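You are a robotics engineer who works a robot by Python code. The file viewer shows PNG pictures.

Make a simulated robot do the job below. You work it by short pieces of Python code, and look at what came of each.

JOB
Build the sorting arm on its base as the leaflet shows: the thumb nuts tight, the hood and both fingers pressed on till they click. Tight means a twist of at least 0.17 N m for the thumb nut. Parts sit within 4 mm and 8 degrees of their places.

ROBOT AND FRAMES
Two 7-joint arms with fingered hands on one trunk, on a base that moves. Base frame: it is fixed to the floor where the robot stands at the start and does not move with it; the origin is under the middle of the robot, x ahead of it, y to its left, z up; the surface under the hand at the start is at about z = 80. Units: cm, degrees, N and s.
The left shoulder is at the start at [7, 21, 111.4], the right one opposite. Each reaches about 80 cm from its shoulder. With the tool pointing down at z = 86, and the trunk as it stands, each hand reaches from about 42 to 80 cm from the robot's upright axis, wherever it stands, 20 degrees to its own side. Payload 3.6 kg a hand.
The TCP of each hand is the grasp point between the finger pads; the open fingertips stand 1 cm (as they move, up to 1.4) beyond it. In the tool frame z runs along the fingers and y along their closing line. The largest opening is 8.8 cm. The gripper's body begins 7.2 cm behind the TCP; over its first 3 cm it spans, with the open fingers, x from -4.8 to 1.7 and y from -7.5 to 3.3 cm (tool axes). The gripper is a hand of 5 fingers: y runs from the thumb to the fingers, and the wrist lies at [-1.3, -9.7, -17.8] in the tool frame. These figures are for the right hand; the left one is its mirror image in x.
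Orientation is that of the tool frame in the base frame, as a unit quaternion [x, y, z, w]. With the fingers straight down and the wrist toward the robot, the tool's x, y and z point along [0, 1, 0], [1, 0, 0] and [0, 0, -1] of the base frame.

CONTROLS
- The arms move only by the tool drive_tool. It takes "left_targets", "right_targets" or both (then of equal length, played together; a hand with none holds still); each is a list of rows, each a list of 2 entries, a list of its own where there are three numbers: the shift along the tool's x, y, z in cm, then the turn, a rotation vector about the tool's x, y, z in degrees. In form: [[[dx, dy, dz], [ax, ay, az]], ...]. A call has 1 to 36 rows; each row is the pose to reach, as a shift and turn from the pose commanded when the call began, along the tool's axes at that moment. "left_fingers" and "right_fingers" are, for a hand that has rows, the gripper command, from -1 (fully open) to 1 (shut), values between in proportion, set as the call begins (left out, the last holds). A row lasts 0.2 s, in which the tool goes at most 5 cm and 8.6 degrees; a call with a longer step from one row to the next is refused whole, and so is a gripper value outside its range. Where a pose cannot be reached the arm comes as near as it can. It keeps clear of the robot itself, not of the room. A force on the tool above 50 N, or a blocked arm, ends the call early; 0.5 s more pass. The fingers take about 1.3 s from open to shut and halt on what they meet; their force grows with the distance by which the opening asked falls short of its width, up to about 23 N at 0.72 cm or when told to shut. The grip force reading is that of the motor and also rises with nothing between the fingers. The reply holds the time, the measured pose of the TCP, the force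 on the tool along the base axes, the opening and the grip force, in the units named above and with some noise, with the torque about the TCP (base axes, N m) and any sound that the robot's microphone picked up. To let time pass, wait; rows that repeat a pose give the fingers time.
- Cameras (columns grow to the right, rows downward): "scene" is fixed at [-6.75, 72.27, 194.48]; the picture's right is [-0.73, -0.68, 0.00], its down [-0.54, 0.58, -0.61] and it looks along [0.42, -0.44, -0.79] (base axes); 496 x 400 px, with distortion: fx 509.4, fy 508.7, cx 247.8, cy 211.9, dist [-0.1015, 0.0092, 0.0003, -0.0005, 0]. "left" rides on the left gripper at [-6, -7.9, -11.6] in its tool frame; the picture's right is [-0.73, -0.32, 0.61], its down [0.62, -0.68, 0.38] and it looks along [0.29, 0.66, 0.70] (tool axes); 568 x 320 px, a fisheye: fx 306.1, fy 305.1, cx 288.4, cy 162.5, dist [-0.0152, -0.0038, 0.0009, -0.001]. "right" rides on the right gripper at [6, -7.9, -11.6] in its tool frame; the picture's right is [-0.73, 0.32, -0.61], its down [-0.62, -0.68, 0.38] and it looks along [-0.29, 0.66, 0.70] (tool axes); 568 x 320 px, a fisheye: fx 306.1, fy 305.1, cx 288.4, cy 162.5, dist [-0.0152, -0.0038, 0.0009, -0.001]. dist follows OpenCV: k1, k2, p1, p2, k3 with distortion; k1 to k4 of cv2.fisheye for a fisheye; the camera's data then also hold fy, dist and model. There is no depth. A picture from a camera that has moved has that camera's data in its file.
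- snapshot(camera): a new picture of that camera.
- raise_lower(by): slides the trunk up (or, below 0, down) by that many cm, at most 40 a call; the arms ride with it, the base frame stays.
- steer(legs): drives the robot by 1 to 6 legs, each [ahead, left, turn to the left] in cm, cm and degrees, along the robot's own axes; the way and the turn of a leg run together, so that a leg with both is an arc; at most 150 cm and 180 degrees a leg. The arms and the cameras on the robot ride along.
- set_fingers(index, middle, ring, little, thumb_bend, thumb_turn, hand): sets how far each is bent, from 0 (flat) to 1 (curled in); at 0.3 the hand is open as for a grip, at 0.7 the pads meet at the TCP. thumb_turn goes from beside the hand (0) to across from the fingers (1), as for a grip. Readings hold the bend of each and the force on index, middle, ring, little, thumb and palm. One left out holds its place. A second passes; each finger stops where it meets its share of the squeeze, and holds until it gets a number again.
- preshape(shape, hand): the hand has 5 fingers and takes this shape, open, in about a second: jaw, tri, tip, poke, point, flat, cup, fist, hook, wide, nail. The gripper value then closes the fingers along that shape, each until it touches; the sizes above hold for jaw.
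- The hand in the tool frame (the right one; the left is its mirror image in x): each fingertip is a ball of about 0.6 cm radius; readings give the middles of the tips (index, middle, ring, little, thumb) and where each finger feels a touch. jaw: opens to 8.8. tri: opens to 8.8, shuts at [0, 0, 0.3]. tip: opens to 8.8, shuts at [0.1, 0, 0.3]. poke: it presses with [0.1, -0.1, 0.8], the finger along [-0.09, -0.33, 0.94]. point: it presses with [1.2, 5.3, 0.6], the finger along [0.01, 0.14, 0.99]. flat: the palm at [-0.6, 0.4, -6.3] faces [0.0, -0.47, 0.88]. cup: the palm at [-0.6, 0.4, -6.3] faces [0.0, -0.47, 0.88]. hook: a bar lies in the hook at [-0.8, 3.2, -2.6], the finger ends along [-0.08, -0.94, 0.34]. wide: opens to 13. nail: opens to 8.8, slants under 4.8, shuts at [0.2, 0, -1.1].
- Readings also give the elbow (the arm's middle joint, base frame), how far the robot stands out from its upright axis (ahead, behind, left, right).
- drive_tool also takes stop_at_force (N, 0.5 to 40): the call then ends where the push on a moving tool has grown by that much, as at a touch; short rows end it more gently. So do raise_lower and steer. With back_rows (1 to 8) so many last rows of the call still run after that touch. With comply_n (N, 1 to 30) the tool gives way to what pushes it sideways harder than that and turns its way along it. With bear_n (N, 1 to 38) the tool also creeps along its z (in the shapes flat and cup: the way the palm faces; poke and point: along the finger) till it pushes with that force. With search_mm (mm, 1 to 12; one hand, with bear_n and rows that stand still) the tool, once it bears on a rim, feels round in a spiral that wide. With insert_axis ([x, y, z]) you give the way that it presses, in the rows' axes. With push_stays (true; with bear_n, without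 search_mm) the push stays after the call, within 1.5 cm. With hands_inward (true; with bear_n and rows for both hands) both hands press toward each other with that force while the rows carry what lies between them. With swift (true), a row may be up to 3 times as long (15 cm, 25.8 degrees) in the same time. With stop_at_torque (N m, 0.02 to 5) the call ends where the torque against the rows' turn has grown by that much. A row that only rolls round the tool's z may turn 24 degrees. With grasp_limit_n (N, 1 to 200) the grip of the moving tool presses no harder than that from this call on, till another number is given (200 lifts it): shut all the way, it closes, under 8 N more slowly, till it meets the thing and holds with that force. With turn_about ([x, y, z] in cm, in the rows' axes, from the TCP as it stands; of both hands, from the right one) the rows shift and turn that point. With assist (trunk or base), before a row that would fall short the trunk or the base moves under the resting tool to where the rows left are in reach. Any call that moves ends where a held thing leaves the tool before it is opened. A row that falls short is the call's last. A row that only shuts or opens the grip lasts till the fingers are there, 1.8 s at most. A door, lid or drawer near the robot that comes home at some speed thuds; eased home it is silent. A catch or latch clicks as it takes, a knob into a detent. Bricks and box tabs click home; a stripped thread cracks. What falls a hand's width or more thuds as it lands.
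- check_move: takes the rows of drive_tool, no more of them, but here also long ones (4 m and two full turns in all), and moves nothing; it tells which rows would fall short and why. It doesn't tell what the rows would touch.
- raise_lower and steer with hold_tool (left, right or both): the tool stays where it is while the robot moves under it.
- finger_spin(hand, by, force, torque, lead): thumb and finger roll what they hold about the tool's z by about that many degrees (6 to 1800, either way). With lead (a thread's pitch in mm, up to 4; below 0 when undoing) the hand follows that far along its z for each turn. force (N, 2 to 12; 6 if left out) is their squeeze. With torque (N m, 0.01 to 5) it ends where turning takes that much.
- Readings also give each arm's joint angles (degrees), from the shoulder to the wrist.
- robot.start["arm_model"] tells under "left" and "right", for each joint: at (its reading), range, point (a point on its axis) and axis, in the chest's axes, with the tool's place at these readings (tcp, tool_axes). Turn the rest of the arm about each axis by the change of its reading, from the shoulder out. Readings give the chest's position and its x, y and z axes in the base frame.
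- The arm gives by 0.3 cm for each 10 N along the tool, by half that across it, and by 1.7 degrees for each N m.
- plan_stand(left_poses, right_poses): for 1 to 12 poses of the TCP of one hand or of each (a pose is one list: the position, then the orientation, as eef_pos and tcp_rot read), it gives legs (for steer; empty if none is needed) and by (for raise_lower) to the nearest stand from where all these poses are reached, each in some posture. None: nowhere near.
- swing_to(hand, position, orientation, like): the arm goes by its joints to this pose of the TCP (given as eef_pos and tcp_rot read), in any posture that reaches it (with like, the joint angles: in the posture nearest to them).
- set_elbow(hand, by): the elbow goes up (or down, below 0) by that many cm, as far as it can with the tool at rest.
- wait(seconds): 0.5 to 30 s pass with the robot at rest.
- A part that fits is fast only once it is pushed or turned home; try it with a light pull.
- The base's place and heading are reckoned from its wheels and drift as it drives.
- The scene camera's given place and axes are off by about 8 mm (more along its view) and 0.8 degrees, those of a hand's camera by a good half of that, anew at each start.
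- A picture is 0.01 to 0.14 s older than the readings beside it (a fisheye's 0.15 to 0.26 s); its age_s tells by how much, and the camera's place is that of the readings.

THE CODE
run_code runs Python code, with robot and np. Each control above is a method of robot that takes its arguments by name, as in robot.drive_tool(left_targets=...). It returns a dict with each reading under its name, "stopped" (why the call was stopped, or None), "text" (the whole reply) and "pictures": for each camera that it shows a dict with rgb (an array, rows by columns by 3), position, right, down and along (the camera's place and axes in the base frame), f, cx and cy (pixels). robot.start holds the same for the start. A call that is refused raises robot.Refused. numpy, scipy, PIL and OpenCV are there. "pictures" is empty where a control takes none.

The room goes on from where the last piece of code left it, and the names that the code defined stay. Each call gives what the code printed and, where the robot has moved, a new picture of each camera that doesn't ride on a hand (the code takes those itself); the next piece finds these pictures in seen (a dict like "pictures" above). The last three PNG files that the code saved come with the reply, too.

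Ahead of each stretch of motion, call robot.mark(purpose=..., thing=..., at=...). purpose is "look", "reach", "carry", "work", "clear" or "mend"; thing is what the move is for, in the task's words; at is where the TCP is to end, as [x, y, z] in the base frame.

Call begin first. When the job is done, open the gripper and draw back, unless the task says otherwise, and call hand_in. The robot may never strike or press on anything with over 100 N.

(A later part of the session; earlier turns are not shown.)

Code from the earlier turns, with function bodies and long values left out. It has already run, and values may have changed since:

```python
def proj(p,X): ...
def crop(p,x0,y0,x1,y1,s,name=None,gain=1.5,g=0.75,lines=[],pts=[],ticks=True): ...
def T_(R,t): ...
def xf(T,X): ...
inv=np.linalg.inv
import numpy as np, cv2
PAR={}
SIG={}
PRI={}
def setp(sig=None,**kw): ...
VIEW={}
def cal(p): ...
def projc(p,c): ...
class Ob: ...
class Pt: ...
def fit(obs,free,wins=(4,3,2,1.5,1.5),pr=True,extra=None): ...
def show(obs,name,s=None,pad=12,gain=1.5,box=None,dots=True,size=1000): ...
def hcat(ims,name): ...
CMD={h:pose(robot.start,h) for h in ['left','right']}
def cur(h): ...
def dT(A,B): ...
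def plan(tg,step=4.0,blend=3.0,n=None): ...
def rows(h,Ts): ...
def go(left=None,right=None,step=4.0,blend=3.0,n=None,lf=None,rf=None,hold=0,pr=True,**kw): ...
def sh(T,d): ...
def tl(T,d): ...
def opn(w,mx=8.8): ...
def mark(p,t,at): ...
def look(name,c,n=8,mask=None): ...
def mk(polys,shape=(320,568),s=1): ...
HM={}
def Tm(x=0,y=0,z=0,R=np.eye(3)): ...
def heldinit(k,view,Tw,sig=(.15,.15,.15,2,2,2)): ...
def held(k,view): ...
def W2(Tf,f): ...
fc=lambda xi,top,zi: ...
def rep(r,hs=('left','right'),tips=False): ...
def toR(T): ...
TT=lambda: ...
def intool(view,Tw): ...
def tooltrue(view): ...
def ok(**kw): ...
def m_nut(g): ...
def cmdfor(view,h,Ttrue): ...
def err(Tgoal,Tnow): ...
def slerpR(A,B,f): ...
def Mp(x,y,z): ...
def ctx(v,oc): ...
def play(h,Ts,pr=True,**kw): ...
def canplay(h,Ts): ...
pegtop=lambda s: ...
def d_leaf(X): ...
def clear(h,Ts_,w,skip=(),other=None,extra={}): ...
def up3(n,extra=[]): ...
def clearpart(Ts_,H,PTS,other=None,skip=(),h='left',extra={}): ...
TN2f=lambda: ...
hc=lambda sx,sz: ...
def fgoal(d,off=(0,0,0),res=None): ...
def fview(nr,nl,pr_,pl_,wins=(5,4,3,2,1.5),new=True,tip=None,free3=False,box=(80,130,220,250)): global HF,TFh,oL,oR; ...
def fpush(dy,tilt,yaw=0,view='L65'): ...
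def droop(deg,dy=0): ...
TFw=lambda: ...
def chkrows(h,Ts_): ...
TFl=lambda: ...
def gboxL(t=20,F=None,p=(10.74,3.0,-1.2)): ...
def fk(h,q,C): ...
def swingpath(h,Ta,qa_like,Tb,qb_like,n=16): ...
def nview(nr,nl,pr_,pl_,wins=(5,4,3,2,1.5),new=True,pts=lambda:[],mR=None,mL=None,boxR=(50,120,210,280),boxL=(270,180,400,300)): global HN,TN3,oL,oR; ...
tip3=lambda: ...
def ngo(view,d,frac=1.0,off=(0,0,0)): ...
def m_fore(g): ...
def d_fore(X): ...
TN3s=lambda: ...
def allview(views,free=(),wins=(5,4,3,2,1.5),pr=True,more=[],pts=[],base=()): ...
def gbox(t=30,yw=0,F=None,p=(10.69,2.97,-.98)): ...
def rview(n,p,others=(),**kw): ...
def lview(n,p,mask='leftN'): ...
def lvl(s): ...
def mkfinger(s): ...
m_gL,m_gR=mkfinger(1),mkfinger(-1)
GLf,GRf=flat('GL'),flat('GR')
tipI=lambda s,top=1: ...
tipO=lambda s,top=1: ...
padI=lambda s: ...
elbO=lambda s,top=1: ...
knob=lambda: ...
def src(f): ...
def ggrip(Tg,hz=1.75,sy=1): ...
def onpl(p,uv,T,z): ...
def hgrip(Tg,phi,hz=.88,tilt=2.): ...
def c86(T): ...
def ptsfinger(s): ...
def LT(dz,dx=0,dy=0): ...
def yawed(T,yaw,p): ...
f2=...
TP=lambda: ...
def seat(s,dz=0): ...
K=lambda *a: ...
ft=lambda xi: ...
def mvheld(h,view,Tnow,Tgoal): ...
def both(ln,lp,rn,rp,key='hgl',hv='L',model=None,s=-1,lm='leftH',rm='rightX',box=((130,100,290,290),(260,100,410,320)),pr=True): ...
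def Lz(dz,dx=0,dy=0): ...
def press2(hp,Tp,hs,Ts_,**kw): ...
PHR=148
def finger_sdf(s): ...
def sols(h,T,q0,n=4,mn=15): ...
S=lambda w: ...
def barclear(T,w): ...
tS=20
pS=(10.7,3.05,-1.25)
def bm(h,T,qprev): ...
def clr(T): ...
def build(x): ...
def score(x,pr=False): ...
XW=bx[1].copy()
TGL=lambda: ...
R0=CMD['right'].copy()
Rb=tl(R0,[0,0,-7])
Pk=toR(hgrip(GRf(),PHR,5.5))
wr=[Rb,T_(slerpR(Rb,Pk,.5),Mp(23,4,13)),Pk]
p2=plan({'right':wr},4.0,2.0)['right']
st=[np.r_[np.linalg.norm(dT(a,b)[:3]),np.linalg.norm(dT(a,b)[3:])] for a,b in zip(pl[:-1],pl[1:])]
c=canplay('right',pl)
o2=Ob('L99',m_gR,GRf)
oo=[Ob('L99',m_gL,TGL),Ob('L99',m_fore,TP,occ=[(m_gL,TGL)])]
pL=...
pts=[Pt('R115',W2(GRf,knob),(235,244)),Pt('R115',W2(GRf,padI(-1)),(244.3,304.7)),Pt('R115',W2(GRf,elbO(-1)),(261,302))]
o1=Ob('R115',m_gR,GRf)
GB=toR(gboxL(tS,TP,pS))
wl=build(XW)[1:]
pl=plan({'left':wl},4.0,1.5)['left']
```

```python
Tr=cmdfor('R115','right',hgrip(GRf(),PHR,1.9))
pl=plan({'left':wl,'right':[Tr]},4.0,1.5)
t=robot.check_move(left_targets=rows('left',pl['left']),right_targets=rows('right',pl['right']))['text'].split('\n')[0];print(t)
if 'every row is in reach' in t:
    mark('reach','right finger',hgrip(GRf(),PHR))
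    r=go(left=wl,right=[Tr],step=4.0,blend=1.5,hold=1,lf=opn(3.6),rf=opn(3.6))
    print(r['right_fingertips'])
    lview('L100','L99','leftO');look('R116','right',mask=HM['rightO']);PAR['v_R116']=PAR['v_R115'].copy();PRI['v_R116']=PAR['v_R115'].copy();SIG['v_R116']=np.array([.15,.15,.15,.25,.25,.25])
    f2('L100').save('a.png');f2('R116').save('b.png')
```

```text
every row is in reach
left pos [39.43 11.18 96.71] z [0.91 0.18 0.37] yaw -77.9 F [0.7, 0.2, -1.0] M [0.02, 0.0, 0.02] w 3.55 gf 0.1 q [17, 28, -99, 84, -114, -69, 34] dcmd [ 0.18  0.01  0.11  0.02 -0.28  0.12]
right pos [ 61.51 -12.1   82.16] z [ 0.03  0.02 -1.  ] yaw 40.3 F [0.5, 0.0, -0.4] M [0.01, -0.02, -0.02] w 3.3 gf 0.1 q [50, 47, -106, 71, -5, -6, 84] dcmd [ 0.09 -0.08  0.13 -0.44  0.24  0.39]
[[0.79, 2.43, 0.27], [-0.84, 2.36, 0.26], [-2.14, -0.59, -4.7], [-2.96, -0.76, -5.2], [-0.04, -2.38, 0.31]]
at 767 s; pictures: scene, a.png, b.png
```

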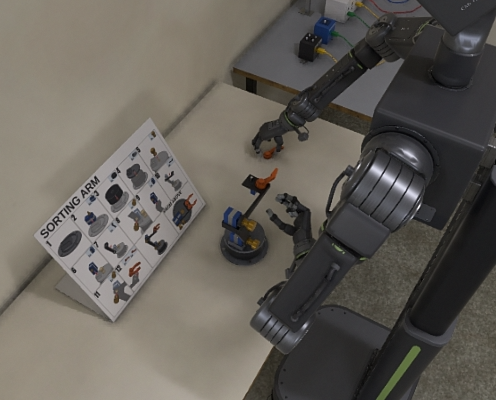

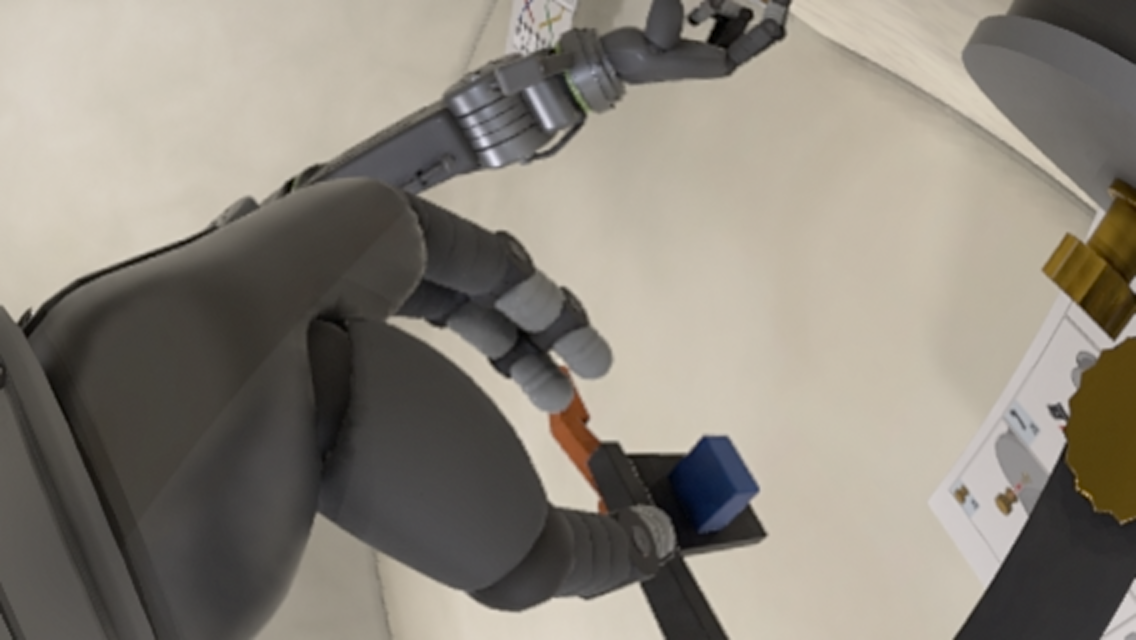

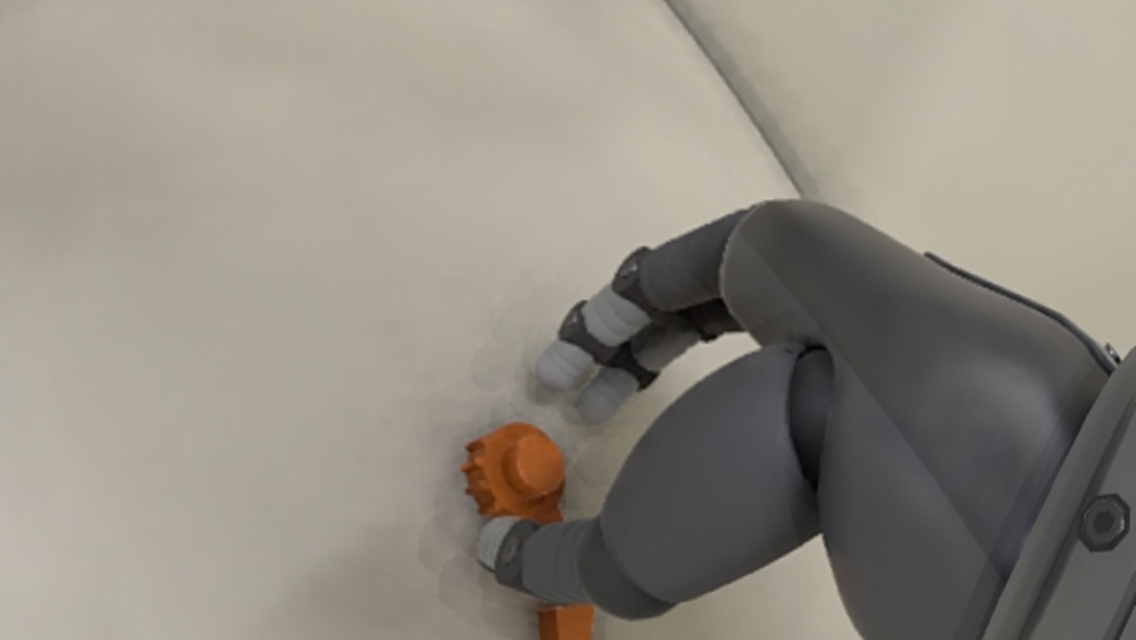

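```python
VIEW['R116']['mask']=HM['rightO']|mk([[(472,540),(490,513),(545,520),(610,512),(610,608),(540,602),(480,575)]],s=2)
o1=Ob('R116',m_gR,GRf);setp([.1,.1,1],GR=PAR['GR']);fit([o1,Ob('R115',m_gR,GRf)],['GR','v_R116'],wins=(4,3,2,1.5))
print(intool('R116',GRf()).round(2))
SIG['v_L100']=np.array([.4,.4,.4,.4,.4,.4]);setp([.05,.05,.05,.7,.7,.7],plat=PAR['plat'])
bc=lambda xi,yi,zi:(lambda:[PAR['fm'][0]+xi*PAR['fm'][1],PAR['fm'][2]+yi*PAR['fm'][3],PAR['fp'][3]-zi*PAR['fm'][4]])
p=cal('L100')
for nm,f in (('fc010',fc(0,1,0)),('b---',bc(-1,-1,1)),('b-+',bc(-1,1,1)),('b+-',bc(1,-1,1)),('b++',bc(1,1,1)),('fc101',fc(1,0,1))): print(nm,proj(p,xf(TP(),f()))[0].round(1))
oo=[Ob('L100',m_gL,TGL,occ=[(m_fore,TP)]),Ob('L100',m_fore,TP)]
hcat([show([o1],None,box=(215,195,310,320),s=6),show(oo,None,box=(265,180,400,320),s=6)],'a.png')
```

```text
R116:54/0.32 R115:68/0.20
  GR [  61.92  -12.33 -108.18] +- [0.01 0.01 0.37]
[[-0.52 -0.85 -0.   -0.09]
 [-0.85  0.52  0.03 -0.05]
 [-0.03  0.02 -1.    2.  ]
 [ 0.    0.    0.    1.  ]]
fc010 [377.7 271. ]
b--- [363.1 250.9]
b-+ [375.3 249.9]
b+- [347.6 223. ]
b++ [360.  223.2]
fc101 [289.  234.6]
at 767 s; pictures: a.png
```

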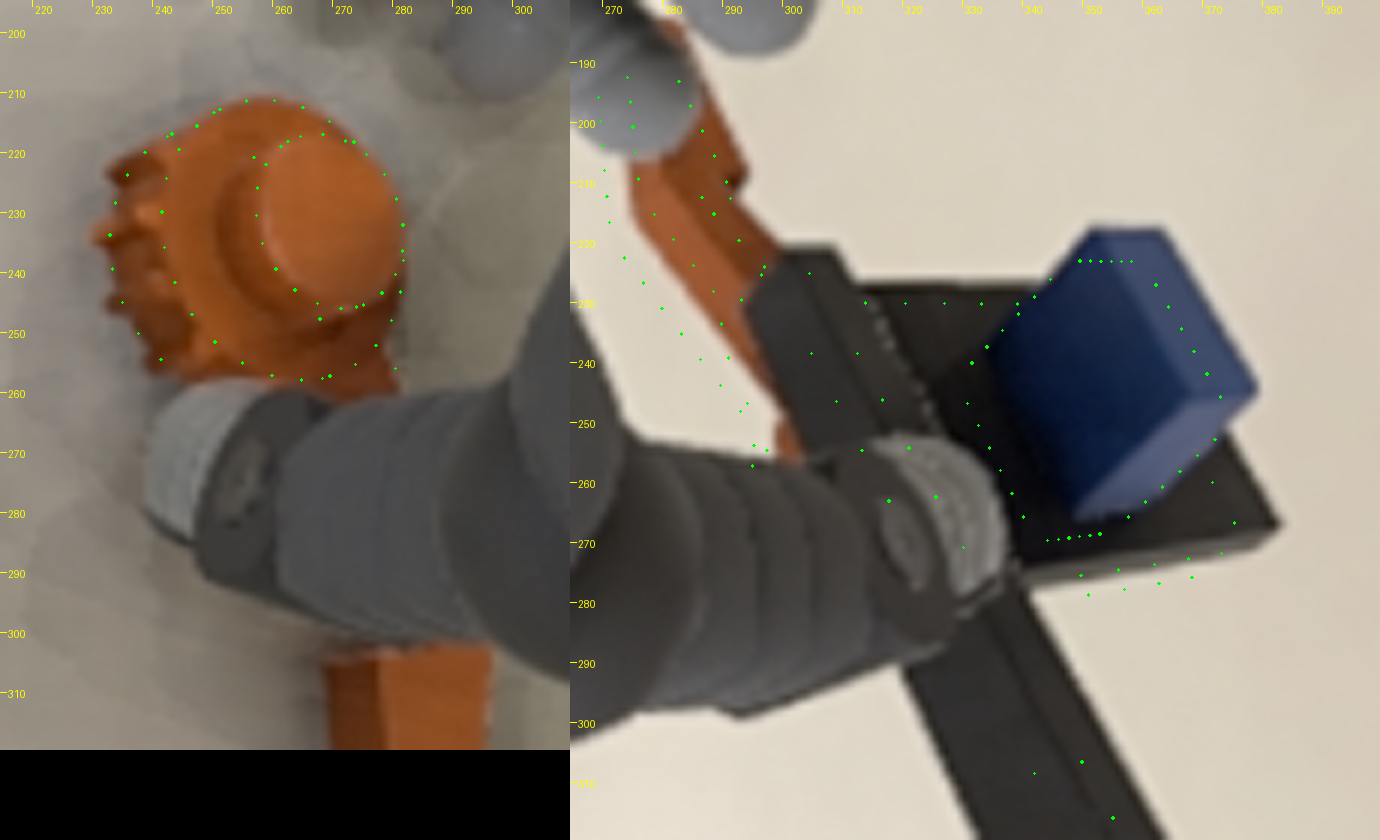

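```python
pL=[Pt('L100',W2(TP,fc(0,1,0)),(383,266.8)),Pt('L100',W2(TP,bc(-1,-1,1)),(367.8,246)),Pt('L100',W2(TP,bc(-1,1,1)),(379.5,244.3)),Pt('L100',W2(TP,bc(1,-1,1)),(351.5,217.5)),Pt('L100',W2(TP,bc(1,1,1)),(363.5,217.8)),Pt('L100',W2(TP,fc(1,0,1)),(293.5,231.3))]
setp(.06,fm=PAR['fm'])
fit(pL,['v_L100','plat','fm'],wins=(3,))
fit(oo+pL,['v_L100','plat','fm'],wins=(3,2,1.5))
print(PAR['v_L100'])
show(oo,'a.png',box=(265,180,400,320),s=6)
pS=(PAR['fm'][0],PAR['fm'][2],-1.2)
GBt=gboxL(tS,TP,pS);Tl=cmdfor('L100','left',GBt);print(dT(CMD['left'],Tl))
print(clear('left',[toR(GBt)],3.6),[barclear(tl(toR(GBt),[0,0,-b]),3.6)[::2] for b in (0,1,2,3)])
```

```text
L100:2/0.12 L100:2/0.16 L100:2/0.25 L100:2/0.07 L100:2/0.04 L100:2/0.09
  plat [ 0.05 -0.03  0.09 -1.19 -0.6  -0.36] +- [0.05 0.05 0.05 0.56 0.56 0.55]
  fm [10.74  1.09  3.04  0.57  2.14] +- [0.04 0.02 0.05 0.02 0.04]
L100:30/0.33 L100:74/0.24 L100:2/0.24 L100:2/0.04 L100:2/0.47 L100:2/0.03 L100:2/0.07 L100:2/0.35
  plat [ 0.05 -0.04  0.09 -1.51 -0.63 -0.08] +- [0.05 0.05 0.05 0.42 0.45 0.44]
  fm [10.72  1.1   3.04  0.57  2.17] +- [0.02 0.01 0.04 0.02 0.03]
[-0.1   0.49  0.07  0.42 -0.19  0.09]
[-0.39  0.1   5.65  0.54 -0.65 -0.72]
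{'nut2': (2.0, 0, [-6.2, -8.4, -12.1]), 'fore': (0.2, 0, [0.8, 2.4, 0.3]), 'gL': (1.1, 0, [0.8, 2.4, 0.3])} [(np.float64(0.45), np.float64(0.23)), (np.float64(0.5), np.float64(0.56)), (np.float64(0.37), np.float64(0.89)), (np.float64(0.65), np.float64(1.23))]
at 767 s; pictures: a.png
```

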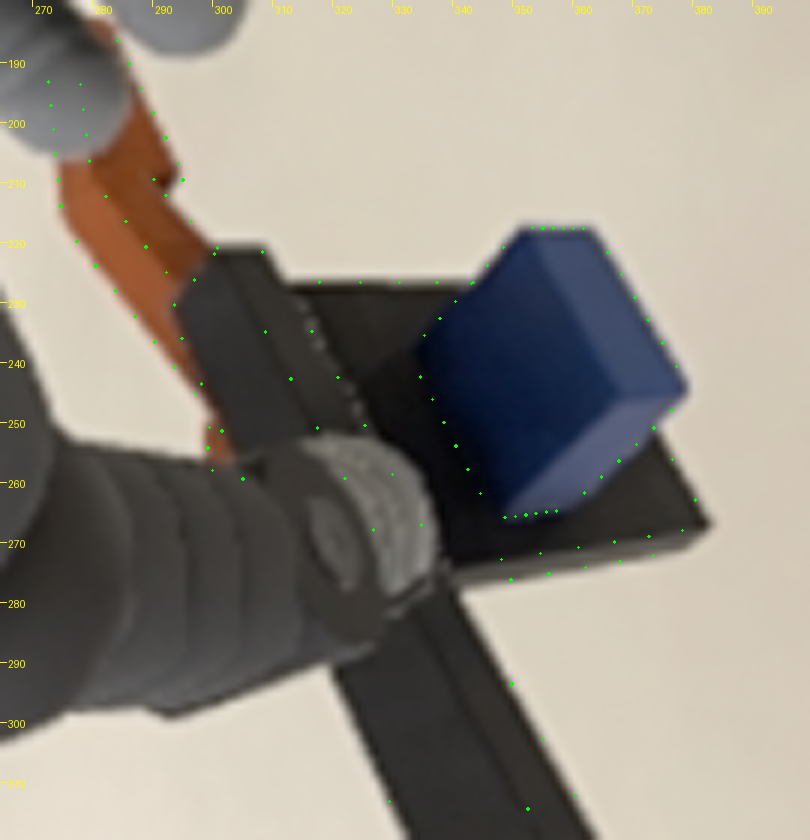

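```python
pS=(PAR['fm'][0],PAR['fm'][2],-1.05)
GBt=gboxL(tS,TP,pS);Tl=cmdfor('L100','left',GBt)
wl2=[tl(Tl,[-.25,0,-3]),tl(Tl,[-.2,0,-.8]),Tl]
print([barclear(toR(tl(GBt,d)),3.6)[::2] for d in ([-.25,0,-3],[-.22,0,-2],[-.2,0,-.8],[0,0,0])])
Tr=cmdfor('R116','right',hgrip(GRf(),PHR,.82));print(dT(CMD['right'],Tr))
wr2=[sh(Tr,[0,0,.8]),Tr]
if ok(left=wl2,right=wr2):
    r=go(left=wl2,right=wr2,n=7,blend=.5,hold=1,stop_at_force=2.5)
    lview('L101','L100','leftO');look('R117','right',mask=VIEW['R116']['mask']);PAR['v_R117']=PAR['v_R116'].copy();PRI['v_R117']=PAR['v_R116'].copy();SIG['v_R117']=np.array([.15,.15,.15,.25,.25,.25])
    o1=Ob('R117',m_gR,GRf);setp([.02,.02,.3],GR=PAR['GR']);fit([o1],['GR','v_R117'],wins=(4,3,2,1.5))
    print(intool('R117',GRf()).round(2))
    oo=[Ob('L101',m_gL,TGL,occ=[(m_fore,TP)]),Ob('L101',m_fore,TP)];setp([.03,.03,.03,.4,.4,.4],plat=PAR['plat'])
    fit(oo,['v_L101','plat'],wins=(5,4,3,2,1.5));print(dT(tooltrue('L101'),gboxL(tS,TP,pS)))
    hcat([show([o1],None,box=(215,185,330,320),s=6),show(oo,None,box=(200,150,380,320),s=5)],'a.png')
```

```text
[(np.float64(0.73), np.float64(1.31)), (np.float64(0.45), np.float64(0.95)), (np.float64(0.6), np.float64(0.53)), (np.float64(0.3), np.float64(0.09))]
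[-0.09 -0.02  1.18 -0.08  0.2   0.38]
STOPPED: stopped in row 8 (right hand): the force on the tool changed by as much as was asked; the commanded pose now lies on the row's line, as far along as the tool got
left pos [44.45 12.19 98.41] z [0.91 0.19 0.37] yaw -77.6 F [-0.2, -0.7, 0.3] M [0.01, 0.0, 0.02] w 3.55 gf 0.0 q [21, 28, -96, 85, -112, -65, 36] dcmd [ 0.06 -0.09 -0.22  0.11  0.28  0.15]
right pos [ 61.62 -11.99  81.07] z [ 0.03  0.02 -1.  ] yaw 39.9 F [0.0, 0.7, -0.6] M [0.02, -0.01, -0.05] w 3.6 gf 0.0 q [48, 45, -103, 68, -5, -5, 83] dcmd [ 0.2   0.06  0.04 -0.31  0.14  0.37]
R117:56/0.21
  GR [  61.93  -12.33 -108.19] +- [0.02 0.02 0.3 ]
[[-0.53 -0.85 -0.    0.04]
 [-0.85  0.53  0.03 -0.21]
 [-0.03  0.02 -1.    0.87]
 [ 0.    0.    0.    1.  ]]
L101:0/0.00 L101:46/0.29
  plat [ 0.05 -0.04  0.09 -1.55 -0.69 -0.12] +- [0.03 0.03 0.03 0.34 0.35 0.38]
[ 0.04  0.07  0.28 -0.2  -0.58 -0.08]
at 770 s; pictures: scene, a.png
```

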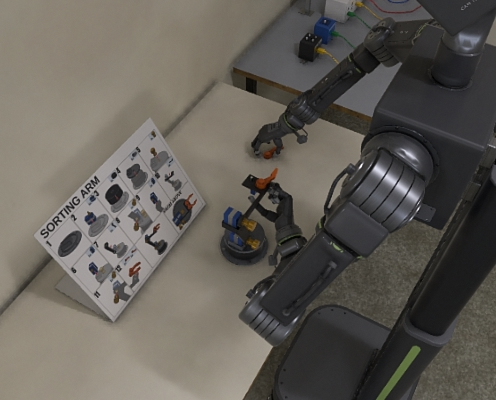

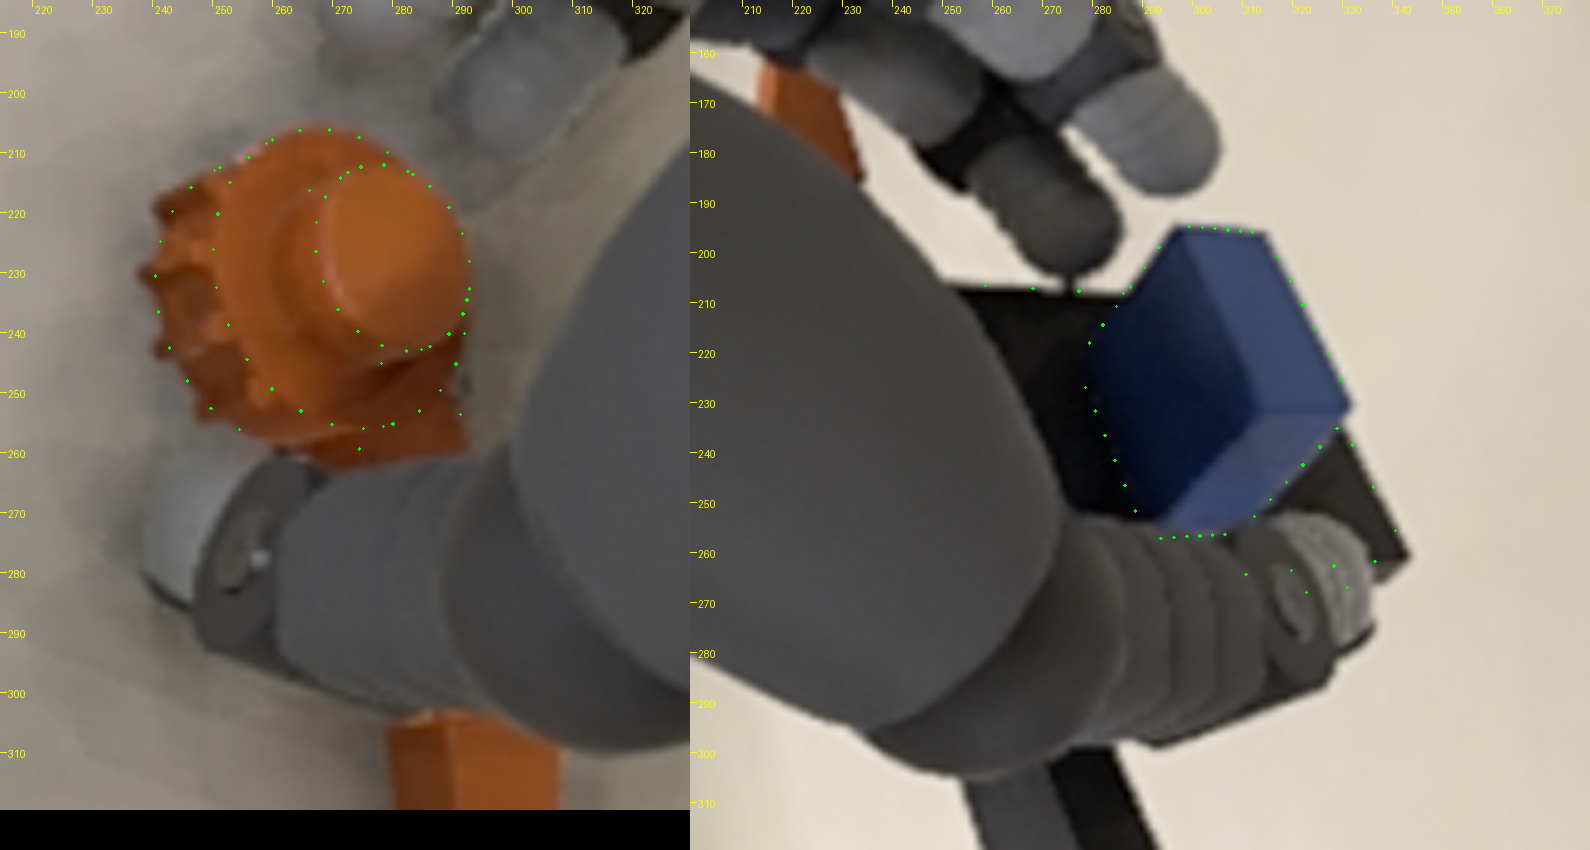

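```python
Tl=cmdfor('L101','left',gboxL(tS,TP,pS));Tl=T_(CMD['left'][:3,:3],Tl[:3,3])
r=press2('left',[Tl]*9,'right',[CMD['right']]*9,left_fingers=1,right_fingers=1,grasp_limit_n=12)
print(r['left_fingertips'],r['right_fingertips'])
lview('L102','L101','leftH');look('R118','right',mask=VIEW['R116']['mask']);PAR['v_R118']=PAR['v_R117'].copy();PRI['v_R118']=PAR['v_R117'].copy();SIG['v_R118']=np.array([.03,.03,.03,.1,.1,.1])
hcat([crop(VIEW['R118'],215,170,340,320,6,gain=1.5),crop(VIEW['L102'],200,140,380,320,5,gain=1.5)],'a.png')
```

```text
left pos [44.76 12.33 98.47] z [0.91 0.19 0.37] yaw -77.5 F [0.24, -0.3, 0.3] M [0.04, -0.02, 0.05] w 1.89 gf 11.6 q [21, 28, -96, 85, -111, -65, 36] dcmd [-0.11 -0.14  0.05  0.09 -0.01 -0.06]
  touch [[-0.7, 1.04, 0.26], [0.67, 1.09, 0.28], None, None, [-0.09, -1.26, 0.19]] [4.7, 5.8, 0.0, 0.0, 10.4, 0.1]
right pos [ 61.6  -12.    81.09] z [ 0.03  0.02 -1.  ] yaw 39.8 F [0.05, 0.02, 0.38] M [0.0, 0.03, -0.02] w 1.62 gf 10.7 q [48, 45, -103, 68, -5, -5, 83] dcmd [ 0.01 -0.02 -0.02 -0.05 -0.11  0.1 ]
  touch [[0.74, 1.06, 0.32], [-0.56, 0.94, 0.27], None, None, [-0.02, -1.31, 0.35]] [5.7, 3.1, 0.0, 0.1, 9.2, 0.0]
F left (array([0.3, 0.2, 0.3]), array([0.03, 0.03, 0.05])) right (array([-0. ,  0.1,  0.4]), array([-0.03,  0.01, -0.02]))
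[[-0.69, 1.49, 0.28], [0.75, 1.48, 0.3], [2.13, -0.5, -5.44], [3.07, -0.68, -5.98], [-0.02, -1.55, 0.16]] [[0.77, 1.28, 0.45], [-0.79, 1.22, 0.28], [-2.06, -0.59, -5.38], [-2.97, -0.63, -5.96], [0.0, -1.7, 0.13]]
at 772 s; pictures: scene, a.png
```

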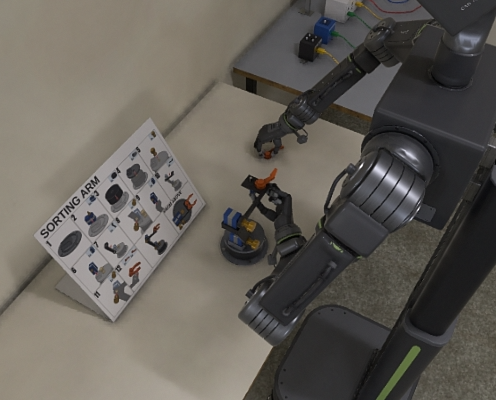

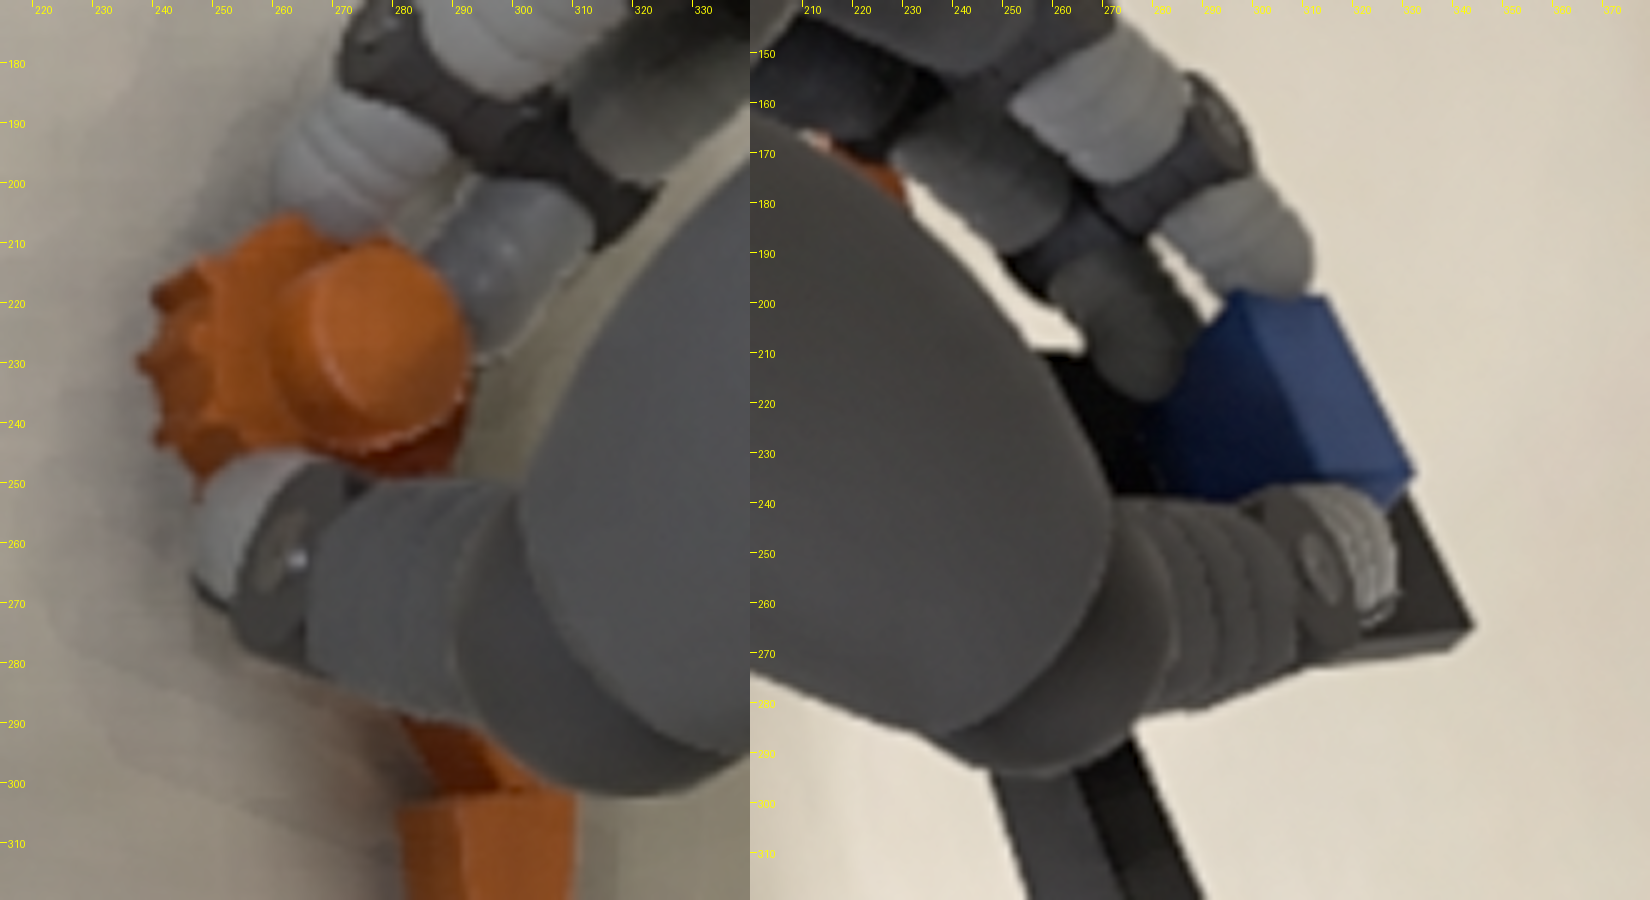

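```python
HM['rightH']=HM['rightO'].copy();HM['rightH'][150:320,225:312]=False
HM['rightH']|=mk([[(258,200),(268,180),(272,160),(340,150),(340,320),(313,320),(312,301),(298,297),(290,290),(262,283),(250,273),(244,263),(249,249),(262,242),(276,248),(295,248),(296,226),(286,211),(278,206),(272,210),(264,204)]])
VIEW['R118']['mask']=HM['rightH']
heldinit('hgr','R118',GRf(),(.12,.12,.05,1,1,4));Th=held('hgr','R118')
pts=[Pt('R118',W2(Th,padI(-1)),(291.2,302.3)),Pt('R118',W2(Th,lambda:[PAR['gp'][3],-PAR['gp'][1],0]),(280.6,304.7)),Pt('R118',W2(Th,knob),(279,226.3))]
fit(pts,['hgr'],wins=(3,))
o1=Ob('R118',m_gR,Th);fit([o1]+pts,['hgr'],wins=(2.5,2,1.5))
HgR=intool('R118',Th());print(HgR.round(3))
show([o1],'a.png',box=(215,170,340,320),s=6)
T0=CMD['right'];HiR=inv(HgR)
def RT(dz,dx=0,dy=0): return toR(seat(1,dz)@T_(np.eye(3),[dx,dy,0])@HiR)
Te=RT(3.6)
wp=[sh(T0,[0,0,4]),T_(slerpR(T0,Te,.6),Mp(19,5,22)),RT(5.5,4,.5),Te]
pl=plan({'right':wp},4.0,3.0)['right']
print(len(pl),canplay('right',plan({'right':wp+[RT(-.5)]},4.0,3.0)['right']),clear('right',pl[2:],1.7,other=(cur('left'),1.9)),clearpart(pl[2:],HgR,ptsfinger(-1),other=(cur('left'),1.9),h='right'))
```

```text
R118:2/0.34 R118:2/0.38 R118:2/0.13
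  hgr [-0.01 -0.07  0.    0.04 -1.15  2.54] +- [0.02 0.05 0.04 0.93 0.72 0.83]
R118:55/0.32 R118:2/0.44 R118:2/0.38 R118:2/0.51
  hgr [-0.03 -0.03  0.02  0.53 -1.04  1.58] +- [0.01 0.03 0.03 0.68 0.56 0.54]
[[-0.55 -0.83  0.02  0.07]
 [-0.83  0.56  0.04 -0.19]
 [-0.05  0.01 -1.    0.86]
 [ 0.    0.    0.    1.  ]]
13 True {'fore': (2.3, 10, [0.0, -1.4, 0.2]), 'gL': (2.6, 10, [0.0, -1.4, 0.2])} {'fore': (2.3, 10, [0.0, 0.0, 0.4]), 'gL': (2.4, 10, [-1.6532731788489269e-16, -0.9, 0.4])}
at 772 s; pictures: scene, a.png
```

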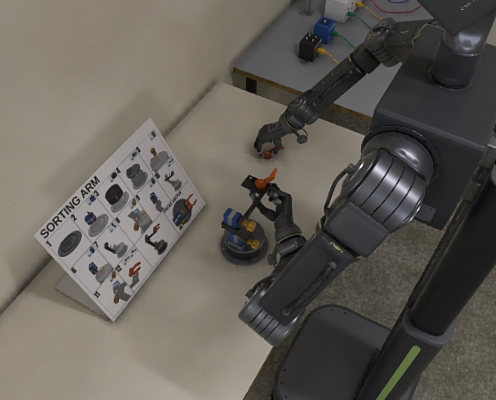

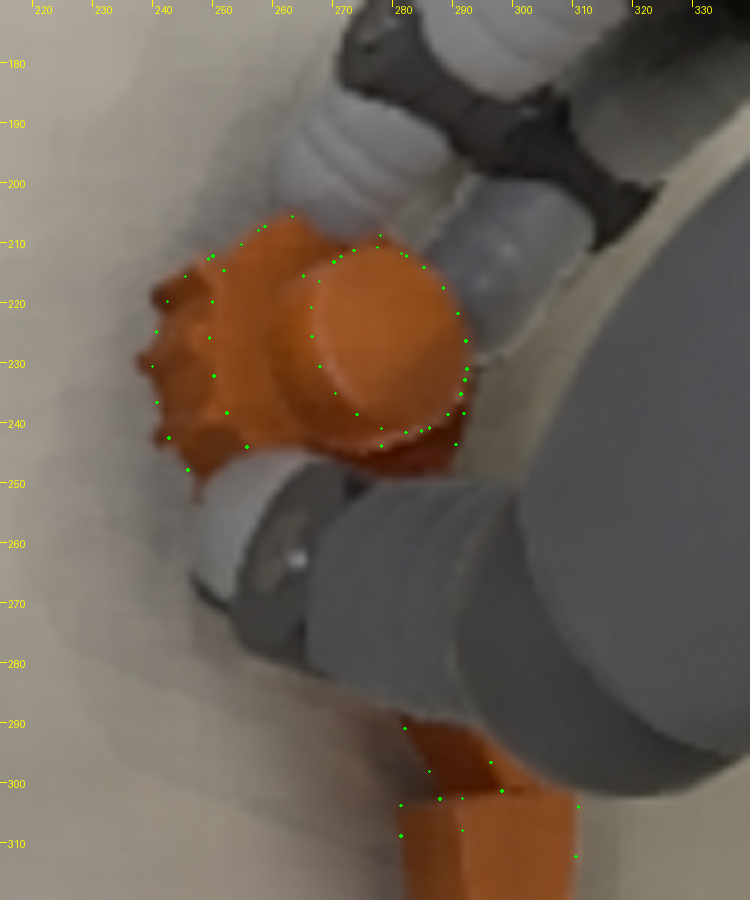

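```python
mark('carry','right finger',RT(0))
r=go(right=wp,step=3.8,blend=3.0,hold=2);rep(r,['left']);print(r['right_fingertips'])
lview('L103','L102','leftH');look('R119','right',mask=HM['rightH']);PAR['v_R119']=PAR['v_R114'].copy();PRI['v_R119']=PAR['v_R114'].copy();SIG['v_R119']=np.array([.4,.4,.4,.4,.4,.4])
f2('L103').save('a.png');f2('R119').save('b.png')
Th=held('hgr','R119')
show([Ob('R119',m_gR,Th),Ob('R119',m_gL,TGL,occ=[(m_gR,Th)]),Ob('R119',m_fore,TP,occ=[(m_gR,Th),(m_gL,TGL)])],'c.png',box=(160,150,340,320),s=6)
```

```text
right pos [ 46.71  11.7  105.62] z [ 0.02  0.08 -1.  ] yaw 68.0 F [-0.01, 0.17, -0.09] M [-0.02, -0.02, -0.01] w 1.61 gf 12.8 q [87, 36, -119, 124, 29, -38, 65] dcmd [-0.21 -0.11 -0.13  0.02  0.22  0.29]
  touch [[0.73, 1.06, 0.33], [-0.61, 0.9, 0.34], None, None, [-0.01, -1.2, 0.2]] [7.5, 4.3, 0.0, 0.1, 11.1, 0.0]
left pos [44.77 12.36 98.5 ] z [0.91 0.2  0.37] yaw -77.4 F [0.1, -0.05, -0.06] M [0.02, -0.02, 0.01] w 1.89 gf 12.1 q [21, 28, -96, 85, -111, -65, 36] dcmd [-0.09 -0.17  0.08  0.26  0.08 -0.04]
  touch [[-0.74, 1.09, 0.28], [0.76, 1.12, 0.32], None, None, [0.0, -1.26, 0.17]] [4.8, 5.7, 0.0, 0.2, 10.4, 0.0]
[[0.72, 1.37, 0.41], [-0.79, 1.22, 0.28], [-2.11, -0.34, -5.51], [-3.1, -0.49, -5.94], [-0.08, -1.58, 0.16]]
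at 776 s; pictures: scene, a.png, b.png, c.png
```

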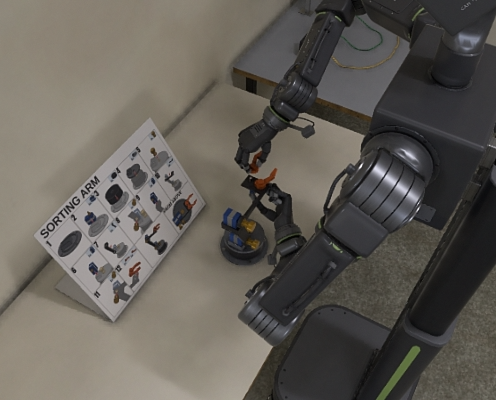

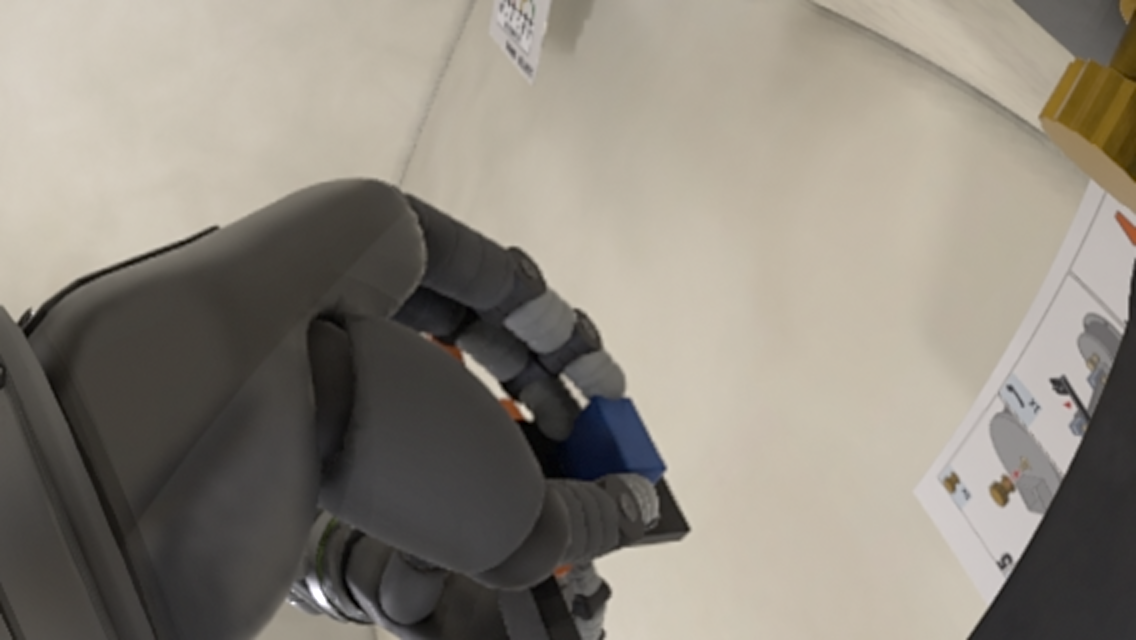

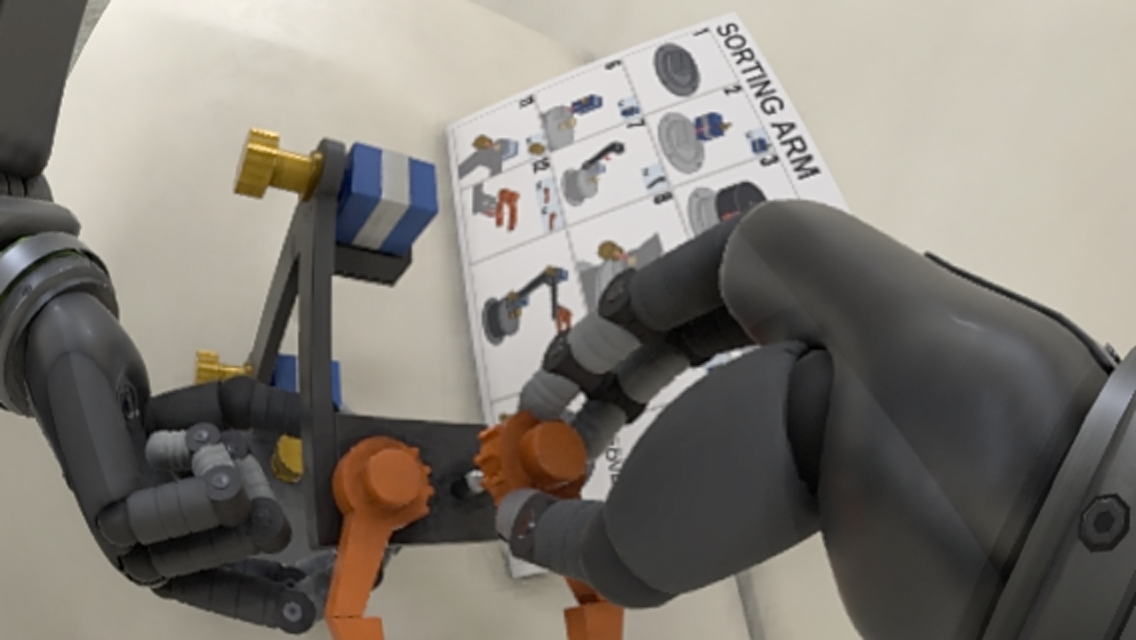

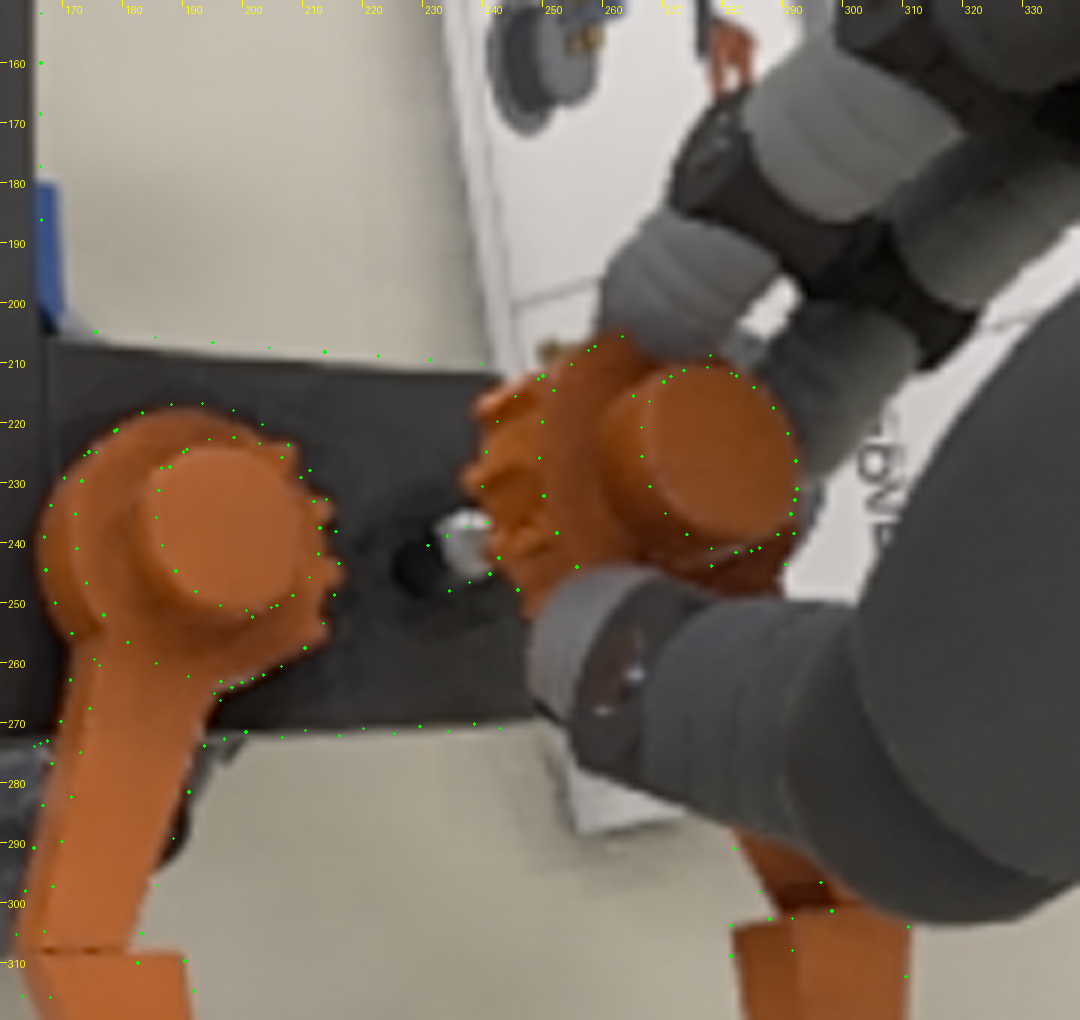

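```python
HM['rightH2']=HM['rightH']|mk([[(0,330),(150,390),(300,380),(300,640),(0,640)],[(300,548),(330,548),(325,640),(300,640)],[(385,548),(400,548),(380,600)]],s=2)
VIEW['R119']['mask']=HM['rightH2']
setp([.04,.04,.02,.7,.7,1],hgr=PAR['hgr']);setp([.1,.1,.1,1,1,1],plat=PAR['plat']);setp([.02,.02,.02,.5,.5,.8],gLs=PAR['gLs'])
def obsR(v):
    Th=held('hgr',v)
    return [Ob(v,m_gR,Th),Ob(v,m_gL,TGL,occ=[(m_gR,Th)]),Ob(v,m_fore,TP,occ=[(m_gR,Th),(m_gL,TGL),(m_nut,TN3s)])]
oo=obsR('R119')
pts=[Pt('R119',W2(Th,padI(-1)),(292.5,302.3)),Pt('R119',W2(Th,lambda:[PAR['gp'][3],-PAR['gp'][1],0]),(281.7,304.5)),Pt('R119',W2(TP,pegtop(1)),(238,240),1),Pt('R119',W2(TGL,padI(1)),(190.3,308.6))]
oL=[Ob('L103',m_fore,TP)];SIG['v_L103']=np.array([.1,.1,.1,.15,.15,.15])
fit(oo+pts+oL,['v_R119','v_L103','plat','gLs','hgr'],wins=(4,3,2,1.5,1.2))
print(PAR['v_R119']);print('finger in seat frame',dT(seat(1),Th()));print('platform vs nominal',err(Tm(-6.12,-2.8,20.1),TP()))
show(oo,'a.png',box=(110,60,340,320),s=5)
```

```text
Traceback (most recent call last):
  File "code258", line 11, in <module>
    fit(oo+pts+oL,['v_R119','v_L103','plat','gLs','hgr'],wins=(4,3,2,1.5,1.2))
    ~~~^^^^^^^^^^^^^^^^^^^^^^^^^^^^^^^^^^^^^^^^^^^^^^^^^^^^^^^^^^^^^^^^^^^^^^^
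  File "code7", line 125, in fit
    x=get();rs=[o.res() for o in obs];W=np.concatenate([o.wt/np.sqrt(1+(r/(max(win,1.2)*.35))**2)/.8 if isinstance(o,Ob) else o.wt*np.ones(len(r)) for o,r in zip(obs,rs)])
                ~~~~~^^
  File "code7", line 111, in res
    M,g,X,D=s.geo();return ((projc(s.v,xf(M,X[s.idx]))-s.m)*s.n).sum(1)
                                            ~^^^^^^^
IndexError: index 122 is out of bounds for axis 0 with size 122
at 776 s; pictures: none, as the robot has not moved
```

```python
def _res(s):
    M,g,X,D=s.geo()
    if len(X)!=len(s.Xm): X=s.Xm
    return ((projc(s.v,xf(M,X[s.idx]))-s.m)*s.n).sum(1)
if not hasattr(Ob,'_m0'): Ob._m0=Ob.measure
def _meas(s,win,thr=2.5): s.Xm=s.geo()[2];Ob._m0(s,win,thr)
Ob.res=_res;Ob.measure=_meas
for k in ['v_R119','v_L103','plat','gLs','hgr']: PAR[k]=PRI[k].copy()
fit(oo+pts+oL,['v_R119','v_L103','plat','gLs','hgr'],wins=(4,3,2,1.5,1.2))
print(PAR['v_R119']);print('finger in seat frame',dT(seat(1),Th()));print('platform vs nominal',err(Tm(-6.12,-2.8,20.1),TP()))
show(oo,'a.png',box=(110,60,340,320),s=5)
```

```text
R119:49/0.58 R119:77/0.30 R119:79/0.50 R119:2/0.27 R119:2/0.38 R119:2/0.70 R119:2/0.05 L103:13/0.14
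  plat [ 0.04 -0.08  0.12 -2.13 -1.04  0.21] +- [0.08 0.09 0.08 0.42 0.54 0.39]
  gLs [-0.02  0.01  0.08 -1.27 -0.69 -0.99] +- [0.02 0.02 0.02 0.45 0.45 0.35]
  hgr [-0.03 -0.02  0.03  0.44 -2.05  1.77] +- [0.01 0.02 0.02 0.57 0.5  0.49]
[-0.11 -0.1  -0.11 -0.15 -0.11  0.15]
finger in seat frame [ 0.24 -0.08  3.61  0.1  -0.54 -0.52]
platform vs nominal [-0.16 -0.5  -0.04  0.85  1.22 -1.09]
at 776 s; pictures: a.png
```

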